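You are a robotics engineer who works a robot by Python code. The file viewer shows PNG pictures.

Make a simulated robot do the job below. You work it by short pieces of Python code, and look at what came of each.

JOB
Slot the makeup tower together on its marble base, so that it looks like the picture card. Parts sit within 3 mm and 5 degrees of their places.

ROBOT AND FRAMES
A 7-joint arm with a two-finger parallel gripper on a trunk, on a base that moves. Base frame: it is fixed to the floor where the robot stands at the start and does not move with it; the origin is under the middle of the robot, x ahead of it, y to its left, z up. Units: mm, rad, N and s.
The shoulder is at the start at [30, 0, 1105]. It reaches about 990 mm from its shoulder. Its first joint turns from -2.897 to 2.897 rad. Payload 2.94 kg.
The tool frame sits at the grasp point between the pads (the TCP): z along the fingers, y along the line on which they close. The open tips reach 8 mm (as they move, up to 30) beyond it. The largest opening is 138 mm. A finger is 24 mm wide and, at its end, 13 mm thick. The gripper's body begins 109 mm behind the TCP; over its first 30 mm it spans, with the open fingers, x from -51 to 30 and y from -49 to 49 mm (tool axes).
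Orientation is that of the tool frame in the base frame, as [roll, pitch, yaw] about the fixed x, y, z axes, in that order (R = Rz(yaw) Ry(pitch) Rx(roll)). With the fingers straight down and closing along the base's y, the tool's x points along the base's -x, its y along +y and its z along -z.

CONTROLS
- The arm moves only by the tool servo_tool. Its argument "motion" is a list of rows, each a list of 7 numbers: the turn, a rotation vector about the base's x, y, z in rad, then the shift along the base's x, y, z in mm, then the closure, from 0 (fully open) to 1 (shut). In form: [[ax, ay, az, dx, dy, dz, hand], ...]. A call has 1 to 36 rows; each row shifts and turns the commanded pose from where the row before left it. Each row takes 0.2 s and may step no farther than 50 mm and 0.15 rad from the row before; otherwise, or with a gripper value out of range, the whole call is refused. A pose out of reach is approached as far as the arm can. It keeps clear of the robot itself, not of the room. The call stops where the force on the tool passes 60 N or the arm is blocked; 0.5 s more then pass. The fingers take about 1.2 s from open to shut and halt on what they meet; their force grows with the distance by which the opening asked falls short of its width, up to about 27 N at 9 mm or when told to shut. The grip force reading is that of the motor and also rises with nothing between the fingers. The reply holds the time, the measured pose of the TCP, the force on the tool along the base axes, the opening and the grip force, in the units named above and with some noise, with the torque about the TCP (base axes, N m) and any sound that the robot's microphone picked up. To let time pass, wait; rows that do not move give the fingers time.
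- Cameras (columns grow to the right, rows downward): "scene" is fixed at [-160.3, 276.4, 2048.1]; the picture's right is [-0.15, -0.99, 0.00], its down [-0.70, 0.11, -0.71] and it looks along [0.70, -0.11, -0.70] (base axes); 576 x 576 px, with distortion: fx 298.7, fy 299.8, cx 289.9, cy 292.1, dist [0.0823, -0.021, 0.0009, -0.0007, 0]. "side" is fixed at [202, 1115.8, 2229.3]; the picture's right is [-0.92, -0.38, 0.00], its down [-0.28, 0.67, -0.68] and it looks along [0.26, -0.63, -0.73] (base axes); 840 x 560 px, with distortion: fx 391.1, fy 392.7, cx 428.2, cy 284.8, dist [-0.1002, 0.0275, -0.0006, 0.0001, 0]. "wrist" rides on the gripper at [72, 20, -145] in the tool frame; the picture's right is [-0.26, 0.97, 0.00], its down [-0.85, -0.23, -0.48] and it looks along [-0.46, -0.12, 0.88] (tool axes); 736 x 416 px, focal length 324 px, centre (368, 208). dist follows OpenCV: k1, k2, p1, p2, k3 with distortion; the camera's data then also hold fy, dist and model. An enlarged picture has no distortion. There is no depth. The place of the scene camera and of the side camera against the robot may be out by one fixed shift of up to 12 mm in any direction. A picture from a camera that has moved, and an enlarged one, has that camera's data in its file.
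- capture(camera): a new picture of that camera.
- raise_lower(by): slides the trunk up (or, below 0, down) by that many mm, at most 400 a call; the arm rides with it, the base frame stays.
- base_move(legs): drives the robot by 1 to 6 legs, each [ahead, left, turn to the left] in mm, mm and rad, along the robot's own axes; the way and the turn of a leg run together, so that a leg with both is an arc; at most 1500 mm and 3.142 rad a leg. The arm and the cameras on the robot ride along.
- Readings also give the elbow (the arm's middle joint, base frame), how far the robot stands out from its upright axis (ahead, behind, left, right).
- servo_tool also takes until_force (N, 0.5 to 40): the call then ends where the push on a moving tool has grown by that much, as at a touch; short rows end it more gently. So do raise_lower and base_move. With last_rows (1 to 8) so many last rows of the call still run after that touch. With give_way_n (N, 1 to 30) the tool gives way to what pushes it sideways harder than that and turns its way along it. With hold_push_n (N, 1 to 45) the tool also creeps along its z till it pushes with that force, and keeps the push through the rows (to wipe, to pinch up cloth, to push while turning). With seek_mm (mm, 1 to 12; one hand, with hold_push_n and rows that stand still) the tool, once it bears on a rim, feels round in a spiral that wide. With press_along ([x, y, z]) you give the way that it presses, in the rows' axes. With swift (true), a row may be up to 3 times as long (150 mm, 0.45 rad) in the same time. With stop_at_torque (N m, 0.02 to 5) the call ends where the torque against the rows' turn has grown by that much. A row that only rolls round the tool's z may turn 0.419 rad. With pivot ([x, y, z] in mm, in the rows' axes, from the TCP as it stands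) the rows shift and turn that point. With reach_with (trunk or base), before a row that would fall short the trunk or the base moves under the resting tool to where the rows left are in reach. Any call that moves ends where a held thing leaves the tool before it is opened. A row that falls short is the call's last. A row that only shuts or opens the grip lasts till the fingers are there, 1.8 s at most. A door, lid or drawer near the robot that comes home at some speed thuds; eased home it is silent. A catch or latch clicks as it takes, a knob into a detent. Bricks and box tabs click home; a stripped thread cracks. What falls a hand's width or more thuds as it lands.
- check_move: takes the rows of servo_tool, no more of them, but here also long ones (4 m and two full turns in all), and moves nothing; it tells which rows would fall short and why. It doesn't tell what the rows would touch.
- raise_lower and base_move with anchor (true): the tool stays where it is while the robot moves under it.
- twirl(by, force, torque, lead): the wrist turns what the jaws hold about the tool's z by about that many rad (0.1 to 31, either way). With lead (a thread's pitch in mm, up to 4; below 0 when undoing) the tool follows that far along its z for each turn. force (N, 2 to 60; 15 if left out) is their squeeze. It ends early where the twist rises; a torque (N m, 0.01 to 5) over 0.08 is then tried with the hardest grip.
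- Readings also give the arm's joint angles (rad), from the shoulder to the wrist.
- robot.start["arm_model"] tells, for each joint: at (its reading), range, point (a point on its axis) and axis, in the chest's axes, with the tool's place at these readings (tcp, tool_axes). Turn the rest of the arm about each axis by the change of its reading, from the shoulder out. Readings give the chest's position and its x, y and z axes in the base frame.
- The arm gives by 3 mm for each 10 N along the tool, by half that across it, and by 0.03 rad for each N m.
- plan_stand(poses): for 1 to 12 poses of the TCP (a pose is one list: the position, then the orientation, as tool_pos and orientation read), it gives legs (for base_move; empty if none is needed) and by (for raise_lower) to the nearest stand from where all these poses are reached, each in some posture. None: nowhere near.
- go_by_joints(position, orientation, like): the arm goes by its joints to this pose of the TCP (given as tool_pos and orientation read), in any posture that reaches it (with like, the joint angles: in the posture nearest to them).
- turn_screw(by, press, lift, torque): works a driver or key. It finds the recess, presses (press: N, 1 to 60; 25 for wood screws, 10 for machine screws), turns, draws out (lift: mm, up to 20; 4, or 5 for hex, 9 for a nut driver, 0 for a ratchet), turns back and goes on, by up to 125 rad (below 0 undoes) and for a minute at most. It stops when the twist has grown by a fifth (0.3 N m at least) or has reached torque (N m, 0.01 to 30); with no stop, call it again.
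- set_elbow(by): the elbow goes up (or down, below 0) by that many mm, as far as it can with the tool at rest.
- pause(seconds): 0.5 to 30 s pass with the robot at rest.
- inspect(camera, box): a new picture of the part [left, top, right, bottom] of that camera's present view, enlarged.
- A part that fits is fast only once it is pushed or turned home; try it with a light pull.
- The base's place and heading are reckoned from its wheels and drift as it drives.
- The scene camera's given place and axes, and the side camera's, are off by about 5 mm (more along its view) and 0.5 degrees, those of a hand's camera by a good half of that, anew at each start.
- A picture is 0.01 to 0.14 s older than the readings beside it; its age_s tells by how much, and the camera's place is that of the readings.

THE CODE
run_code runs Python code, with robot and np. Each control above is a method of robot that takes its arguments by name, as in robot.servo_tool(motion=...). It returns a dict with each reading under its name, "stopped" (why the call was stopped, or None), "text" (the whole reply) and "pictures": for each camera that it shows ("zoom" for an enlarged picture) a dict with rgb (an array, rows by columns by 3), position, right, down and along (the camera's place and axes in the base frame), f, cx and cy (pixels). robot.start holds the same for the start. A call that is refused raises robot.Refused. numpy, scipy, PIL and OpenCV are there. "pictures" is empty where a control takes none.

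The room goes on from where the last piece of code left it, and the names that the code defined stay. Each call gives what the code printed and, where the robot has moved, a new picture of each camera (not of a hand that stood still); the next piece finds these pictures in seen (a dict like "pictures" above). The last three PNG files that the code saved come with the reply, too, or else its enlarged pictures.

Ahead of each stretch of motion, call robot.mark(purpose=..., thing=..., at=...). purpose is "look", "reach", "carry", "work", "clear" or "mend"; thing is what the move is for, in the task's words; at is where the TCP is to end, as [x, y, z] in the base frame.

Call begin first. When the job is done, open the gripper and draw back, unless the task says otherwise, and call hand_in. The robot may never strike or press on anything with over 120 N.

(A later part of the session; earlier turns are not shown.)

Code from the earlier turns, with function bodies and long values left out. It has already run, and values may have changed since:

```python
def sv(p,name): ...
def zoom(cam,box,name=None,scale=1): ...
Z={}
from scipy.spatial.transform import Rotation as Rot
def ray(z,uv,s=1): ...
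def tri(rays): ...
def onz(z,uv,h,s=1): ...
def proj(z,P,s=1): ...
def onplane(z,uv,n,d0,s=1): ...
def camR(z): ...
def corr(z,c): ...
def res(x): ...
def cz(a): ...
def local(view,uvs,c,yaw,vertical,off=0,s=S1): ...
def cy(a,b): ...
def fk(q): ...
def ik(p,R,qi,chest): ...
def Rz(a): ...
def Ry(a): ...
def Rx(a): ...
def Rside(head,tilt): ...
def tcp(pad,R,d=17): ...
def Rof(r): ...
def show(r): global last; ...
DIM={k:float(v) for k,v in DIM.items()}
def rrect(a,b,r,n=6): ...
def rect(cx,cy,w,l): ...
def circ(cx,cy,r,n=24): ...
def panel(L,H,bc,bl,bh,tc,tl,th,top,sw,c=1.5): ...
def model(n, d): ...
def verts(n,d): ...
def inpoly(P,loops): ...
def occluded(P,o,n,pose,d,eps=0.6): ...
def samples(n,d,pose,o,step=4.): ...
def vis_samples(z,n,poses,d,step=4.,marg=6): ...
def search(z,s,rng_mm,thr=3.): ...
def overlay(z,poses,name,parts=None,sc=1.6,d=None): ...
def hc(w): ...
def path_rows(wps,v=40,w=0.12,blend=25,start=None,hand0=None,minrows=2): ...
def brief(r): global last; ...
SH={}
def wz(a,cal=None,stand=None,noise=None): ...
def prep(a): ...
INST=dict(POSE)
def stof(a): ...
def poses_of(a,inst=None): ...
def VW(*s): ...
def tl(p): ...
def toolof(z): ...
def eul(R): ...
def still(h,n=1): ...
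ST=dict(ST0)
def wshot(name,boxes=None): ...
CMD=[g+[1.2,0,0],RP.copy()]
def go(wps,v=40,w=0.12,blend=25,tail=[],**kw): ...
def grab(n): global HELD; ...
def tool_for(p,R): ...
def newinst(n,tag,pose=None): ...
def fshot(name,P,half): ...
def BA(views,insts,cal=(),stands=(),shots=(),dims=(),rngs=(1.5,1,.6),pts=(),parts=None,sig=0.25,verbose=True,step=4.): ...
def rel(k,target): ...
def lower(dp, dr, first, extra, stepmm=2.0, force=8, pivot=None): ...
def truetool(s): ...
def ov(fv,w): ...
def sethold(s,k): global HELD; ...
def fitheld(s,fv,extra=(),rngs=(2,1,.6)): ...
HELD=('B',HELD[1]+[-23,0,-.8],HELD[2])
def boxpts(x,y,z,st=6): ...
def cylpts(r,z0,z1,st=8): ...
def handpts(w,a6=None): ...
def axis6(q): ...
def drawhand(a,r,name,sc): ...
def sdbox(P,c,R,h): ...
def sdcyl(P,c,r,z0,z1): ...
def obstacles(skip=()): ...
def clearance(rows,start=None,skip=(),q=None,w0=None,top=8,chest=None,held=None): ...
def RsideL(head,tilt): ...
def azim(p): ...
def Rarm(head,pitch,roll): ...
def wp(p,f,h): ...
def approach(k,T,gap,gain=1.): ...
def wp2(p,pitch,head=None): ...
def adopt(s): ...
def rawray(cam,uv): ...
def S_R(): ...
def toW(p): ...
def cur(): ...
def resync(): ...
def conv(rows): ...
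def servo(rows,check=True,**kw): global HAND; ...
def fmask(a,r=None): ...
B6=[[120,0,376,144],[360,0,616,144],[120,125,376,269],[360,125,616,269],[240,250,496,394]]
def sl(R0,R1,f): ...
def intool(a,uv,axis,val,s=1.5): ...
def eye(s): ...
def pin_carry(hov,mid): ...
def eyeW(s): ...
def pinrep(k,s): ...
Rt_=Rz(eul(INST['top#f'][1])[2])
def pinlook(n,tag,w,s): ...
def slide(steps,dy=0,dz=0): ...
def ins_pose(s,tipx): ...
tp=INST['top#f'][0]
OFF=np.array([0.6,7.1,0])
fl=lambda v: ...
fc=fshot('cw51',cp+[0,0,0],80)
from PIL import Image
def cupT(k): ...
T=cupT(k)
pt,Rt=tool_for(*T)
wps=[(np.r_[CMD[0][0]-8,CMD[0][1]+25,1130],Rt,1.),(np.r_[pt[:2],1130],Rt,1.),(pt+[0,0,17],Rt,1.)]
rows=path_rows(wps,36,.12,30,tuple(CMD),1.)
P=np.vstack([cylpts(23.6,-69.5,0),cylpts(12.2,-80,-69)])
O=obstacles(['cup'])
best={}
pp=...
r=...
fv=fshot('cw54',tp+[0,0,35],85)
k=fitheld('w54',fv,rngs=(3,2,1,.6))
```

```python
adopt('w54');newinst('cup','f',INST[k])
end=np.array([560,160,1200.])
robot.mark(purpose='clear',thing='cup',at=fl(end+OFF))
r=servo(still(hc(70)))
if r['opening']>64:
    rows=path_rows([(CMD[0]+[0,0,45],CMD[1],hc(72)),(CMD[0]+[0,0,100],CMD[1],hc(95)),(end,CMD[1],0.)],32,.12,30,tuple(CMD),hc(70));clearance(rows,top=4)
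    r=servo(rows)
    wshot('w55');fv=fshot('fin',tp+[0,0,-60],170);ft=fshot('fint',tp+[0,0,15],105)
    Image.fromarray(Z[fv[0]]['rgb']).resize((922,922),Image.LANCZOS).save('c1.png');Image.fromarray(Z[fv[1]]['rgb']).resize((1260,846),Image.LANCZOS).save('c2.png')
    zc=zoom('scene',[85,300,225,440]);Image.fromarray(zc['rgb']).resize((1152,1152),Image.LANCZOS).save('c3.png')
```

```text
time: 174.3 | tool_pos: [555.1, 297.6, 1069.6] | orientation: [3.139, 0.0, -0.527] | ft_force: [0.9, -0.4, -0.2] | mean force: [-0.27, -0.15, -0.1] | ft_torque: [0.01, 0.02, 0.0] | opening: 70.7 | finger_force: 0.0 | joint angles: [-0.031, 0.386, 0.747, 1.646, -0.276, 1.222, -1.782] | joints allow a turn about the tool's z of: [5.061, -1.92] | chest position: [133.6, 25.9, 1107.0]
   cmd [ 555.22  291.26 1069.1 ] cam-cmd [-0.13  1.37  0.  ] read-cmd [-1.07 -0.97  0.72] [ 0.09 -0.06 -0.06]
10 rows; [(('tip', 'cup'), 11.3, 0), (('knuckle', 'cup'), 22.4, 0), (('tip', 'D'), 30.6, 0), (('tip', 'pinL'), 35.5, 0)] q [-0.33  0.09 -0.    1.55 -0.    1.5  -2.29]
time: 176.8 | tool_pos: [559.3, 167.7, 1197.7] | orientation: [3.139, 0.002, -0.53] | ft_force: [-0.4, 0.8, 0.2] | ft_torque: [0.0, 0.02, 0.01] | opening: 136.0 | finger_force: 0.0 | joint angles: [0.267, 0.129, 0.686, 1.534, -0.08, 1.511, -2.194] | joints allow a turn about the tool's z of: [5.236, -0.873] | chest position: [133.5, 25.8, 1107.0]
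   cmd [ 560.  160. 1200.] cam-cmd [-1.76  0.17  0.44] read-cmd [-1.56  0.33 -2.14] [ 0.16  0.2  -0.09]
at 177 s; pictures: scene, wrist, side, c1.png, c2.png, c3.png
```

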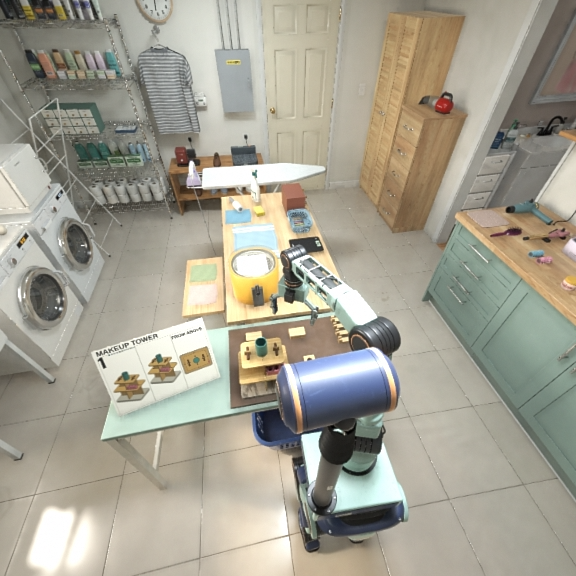

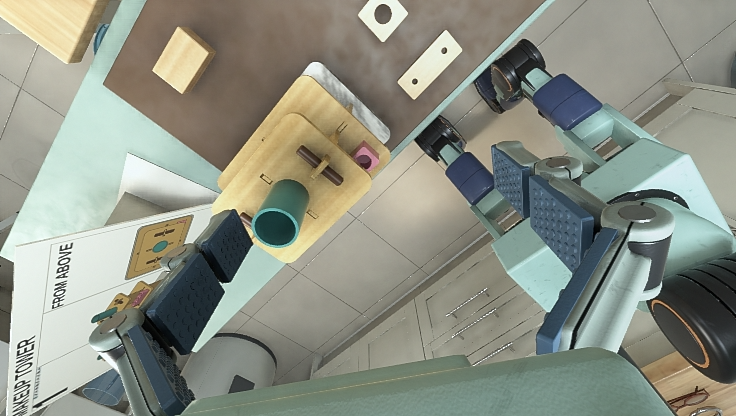

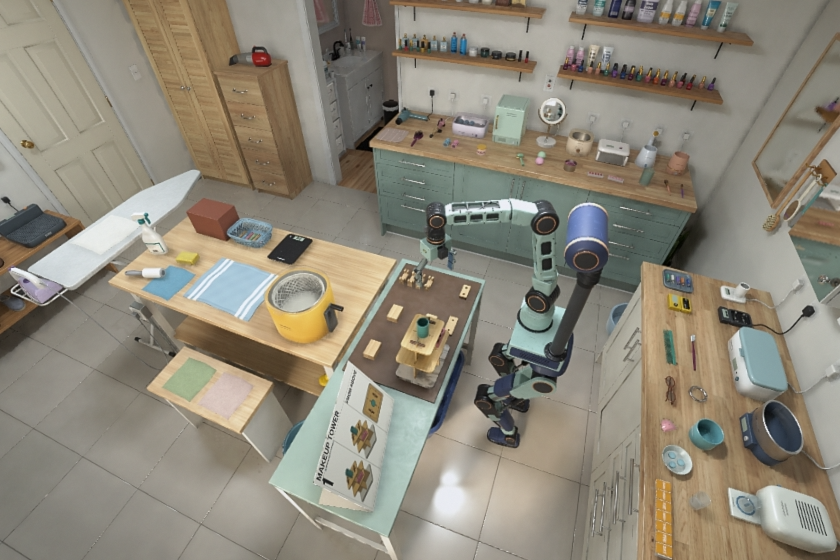

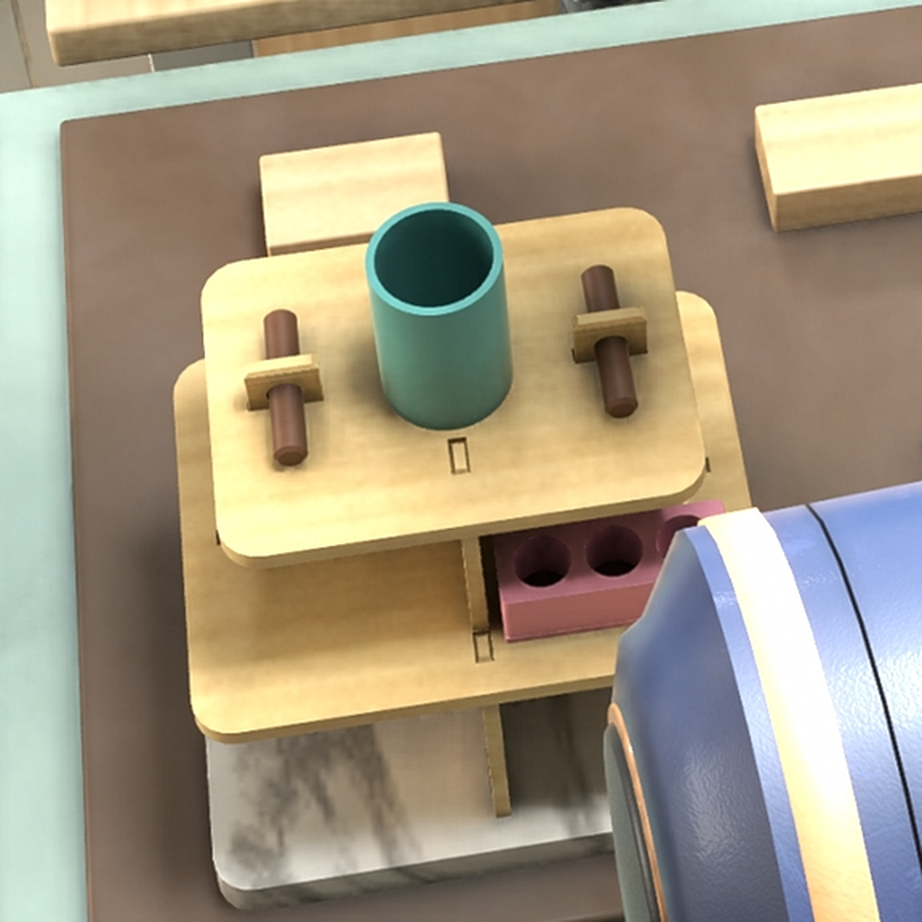

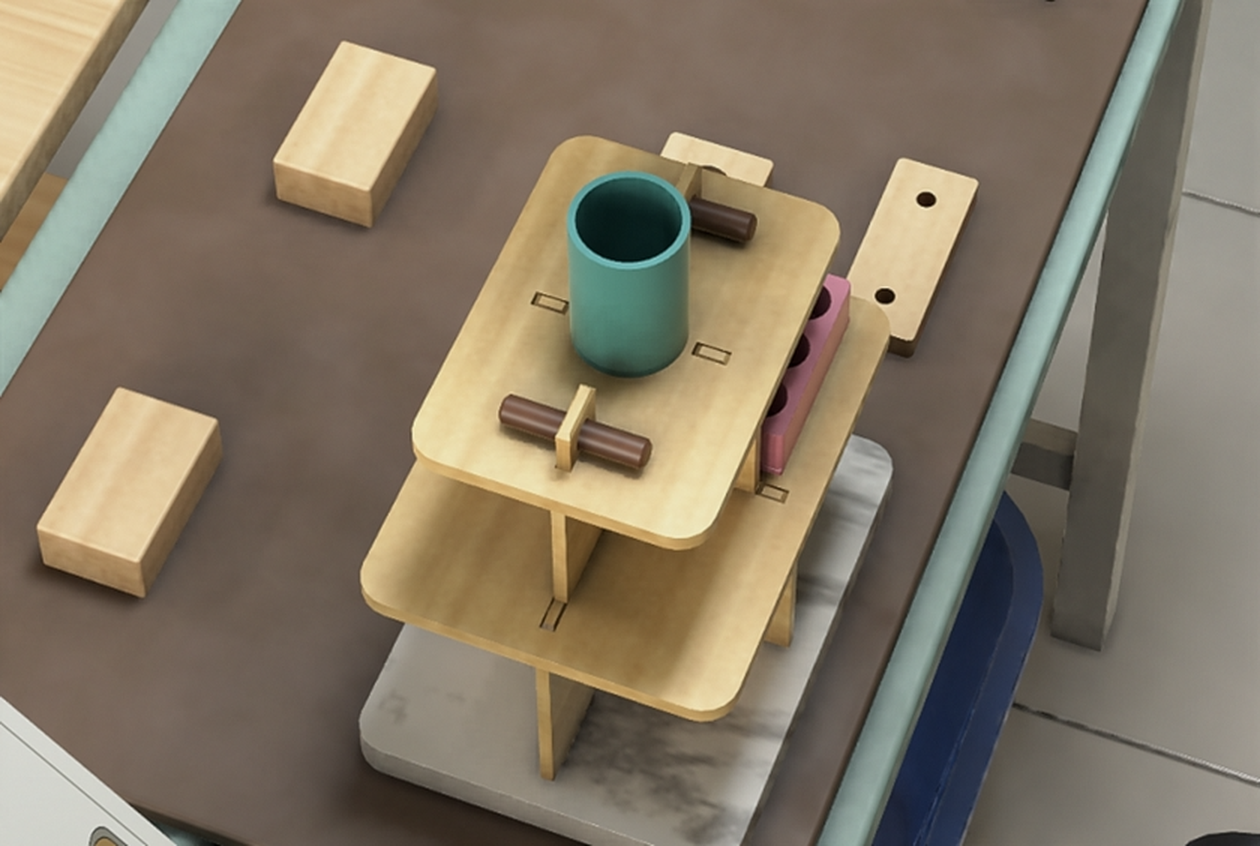

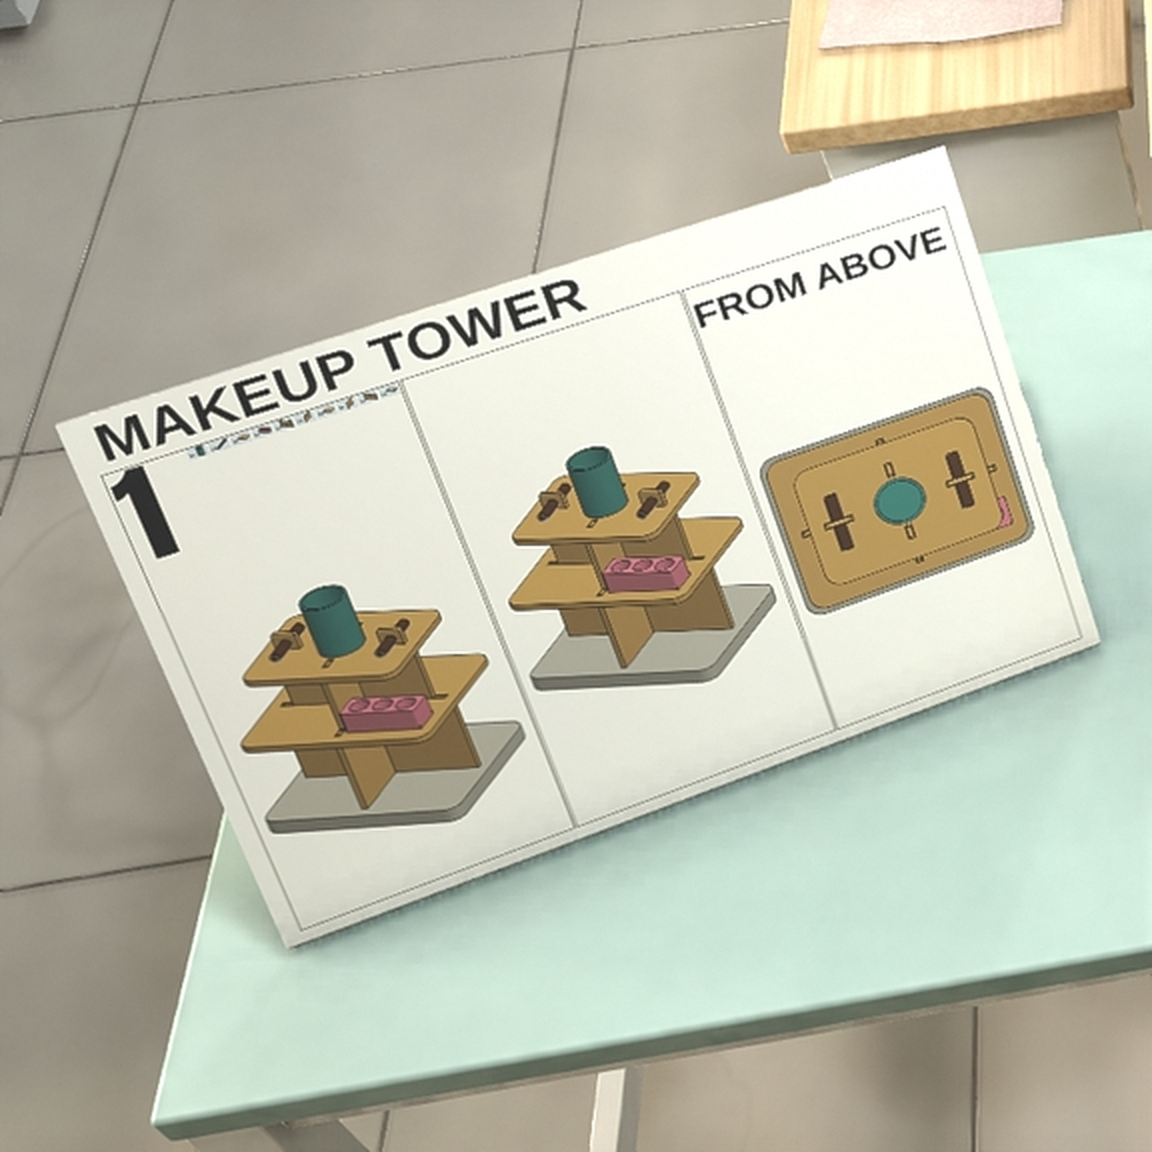

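```python
for i,b in enumerate([[200,50,420,175],[200,140,420,265],[270,135,380,197]]):
    a=f'w55_{10+i}';Z[a]=zoom('wrist',b);SH['w55']['views'].append(a);prep(a)
fb=fshot('finb',tp+[0,0,-130],130)
BA(VW('w55'),[],shots=['w55'],rngs=(3,2,1),verbose=False)
keys=[ST[n] for n in ['base','A','B','mid','C','D','lip','top','pinL','pinR','cup']]
BA(VW('w55')+fv+ft+fb,keys,shots=['w55'],rngs=(1.2,.7),step=2.5,verbose=False)
pb,Rb=INST['base']
for kk in keys:
    p,R=INST[kk];print(kk,Rb.T@(p-pb),eul(Rb.T@R) if 'pin' not in kk else ('axis',Rb.T@R[:,2]))
pinrep(ST['pinL'],1);pinrep(ST['pinR'],-1)
# draw where the ends of exactly centred pins would be
from PIL import ImageDraw
tiles=[]
for s in (1,-1):
    f2=fshot(f'fp{s+1}',eyeW(s),42)
    for a in f2+(['w55_12'] if s<0 else []):
        z=wz(a);im=Image.fromarray(z['rgb']);d=ImageDraw.Draw(im)
        for ex in(-30,30):
            t=np.linspace(0,2*np.pi,28,endpoint=False);P=eyeW(s)+np.c_[np.full_like(t,ex),4.8*np.cos(t),4.8*np.sin(t)]@Rt_.T
            for u,v in proj(z,P): d.ellipse([u-1,v-1,u+1,v+1],fill=(0,255,0))
        tiles.append(im.resize((int(im.width*420/im.height),420),Image.LANCZOS))
W=sum(t.width for t in tiles[2:]);out=Image.new('RGB',(W,840))
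x=0
for t in tiles[:2]: out.paste(t,(x,0));x+=t.width
x=0
for t in tiles[2:]: out.paste(t,(x,420));x+=t.width
out.save('c1.png')
for nm,cam in(('c2.png','scene'),('c3.png','side')):
    a=robot.start['pictures'][cam]['rgb'];b=robot.capture(camera=cam)['pictures'][cam]['rgb'];Image.fromarray(np.hstack([a,b])).save(nm)
```

```text
base [0. 0. 0.] [0. 0. 0.]
A#f [-0.05 -0.25 -0.13] [ 0.24  0.09 -0.17]
B#f [-0.33  0.73  0.03] [ -0.21  -0.19 -89.34]
mid#f [ -0.3    0.12 108.33] [-0.08 -0.05 -0.16]
C#f [ -0.73   0.31 107.95] [ 0.32  0.26 90.04]
D#f [ -0.36   0.54 109.19] [0.06 0.02 0.01]
lip#f [-47.58 -50.08 136.1 ] [ 0.01  0.17 -0.37]
top#f [ -0.22   0.74 191.14] [-0.02 -0.05 -0.  ]
pinL#f [ 30.4   57.9  197.91] ('axis', array([ 1.  , -0.01,  0.01]))
pinR#f [ 30.01 -56.89 198.57] ('axis', array([1.  , 0.01, 0.01]))
cup#f [  0.04   1.13 261.1 ] [-0.08  0.01  1.5 ]
rear [30.75 -0.54 -1.34] tip [-29.25  -0.15  -1.68] eye over shelf 8.132289336952454
rear [30.35  0.68 -0.56] tip [-29.65   0.05  -1.25] eye over shelf 7.967222491348139
at 177 s; pictures: c1.png, c2.png, c3.png
```

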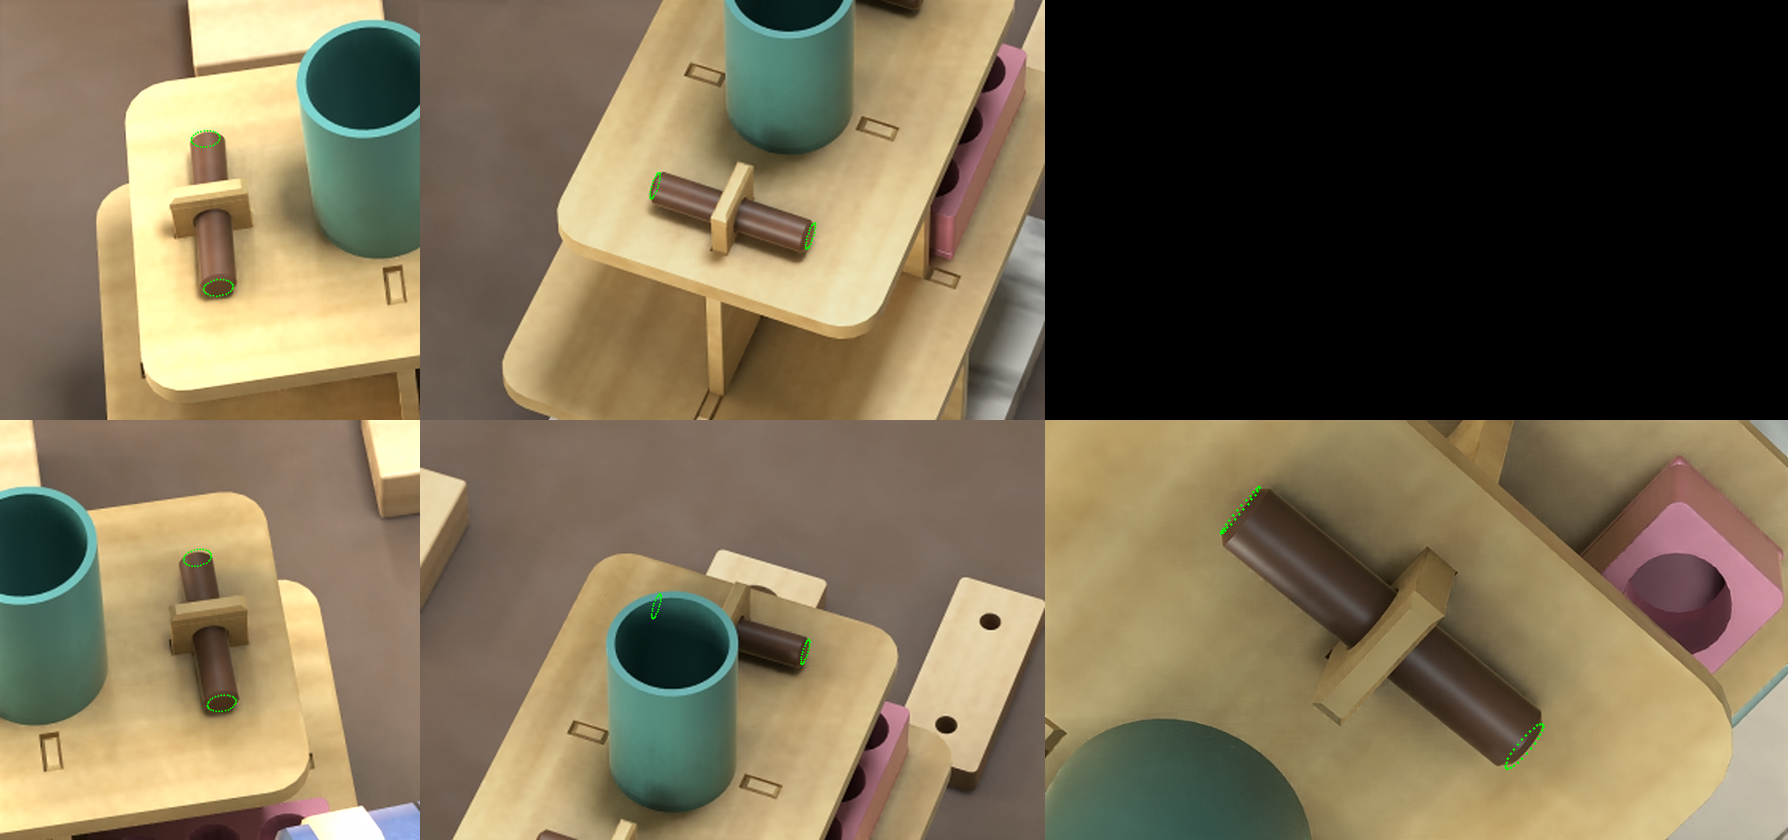

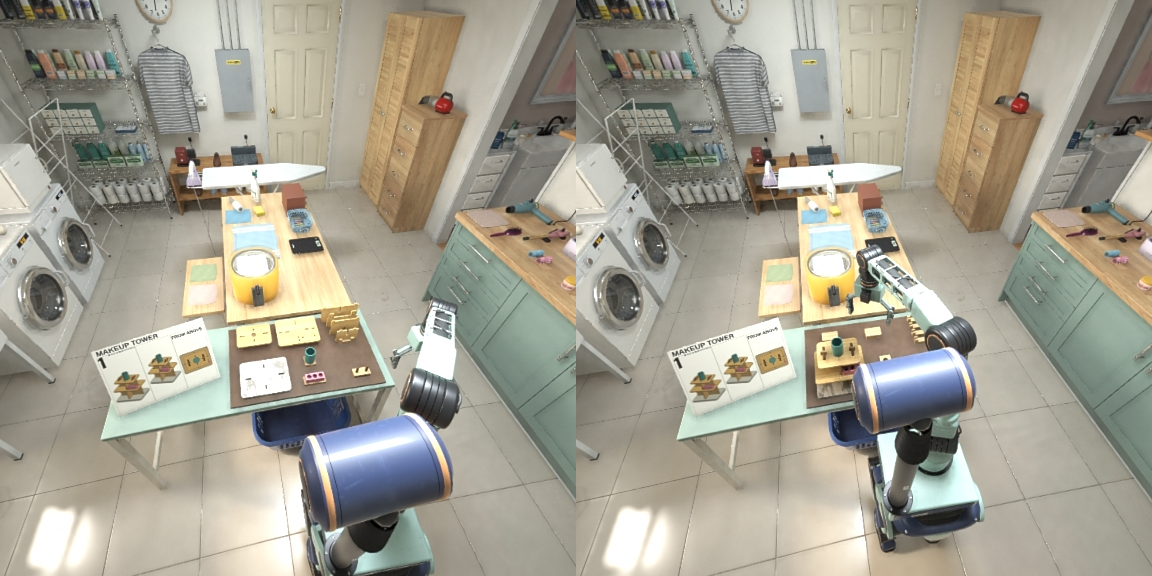

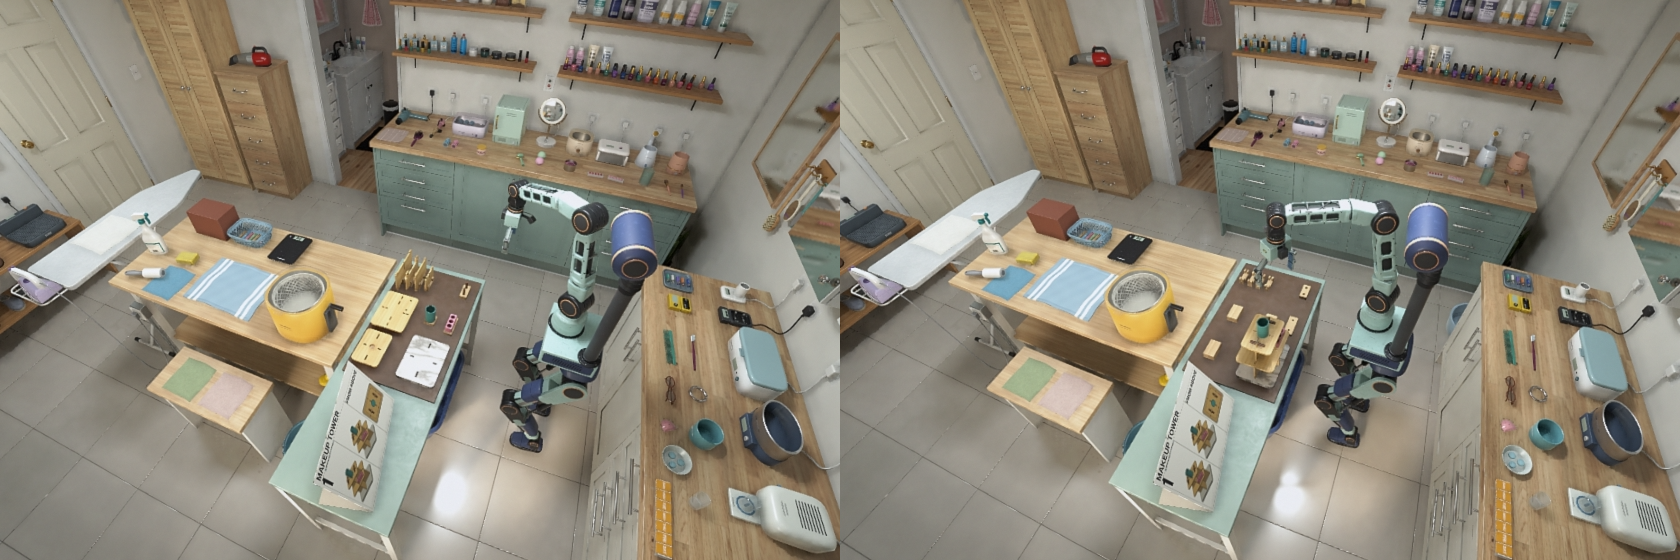

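Request:
hand_in()

```text
Handed in.
```

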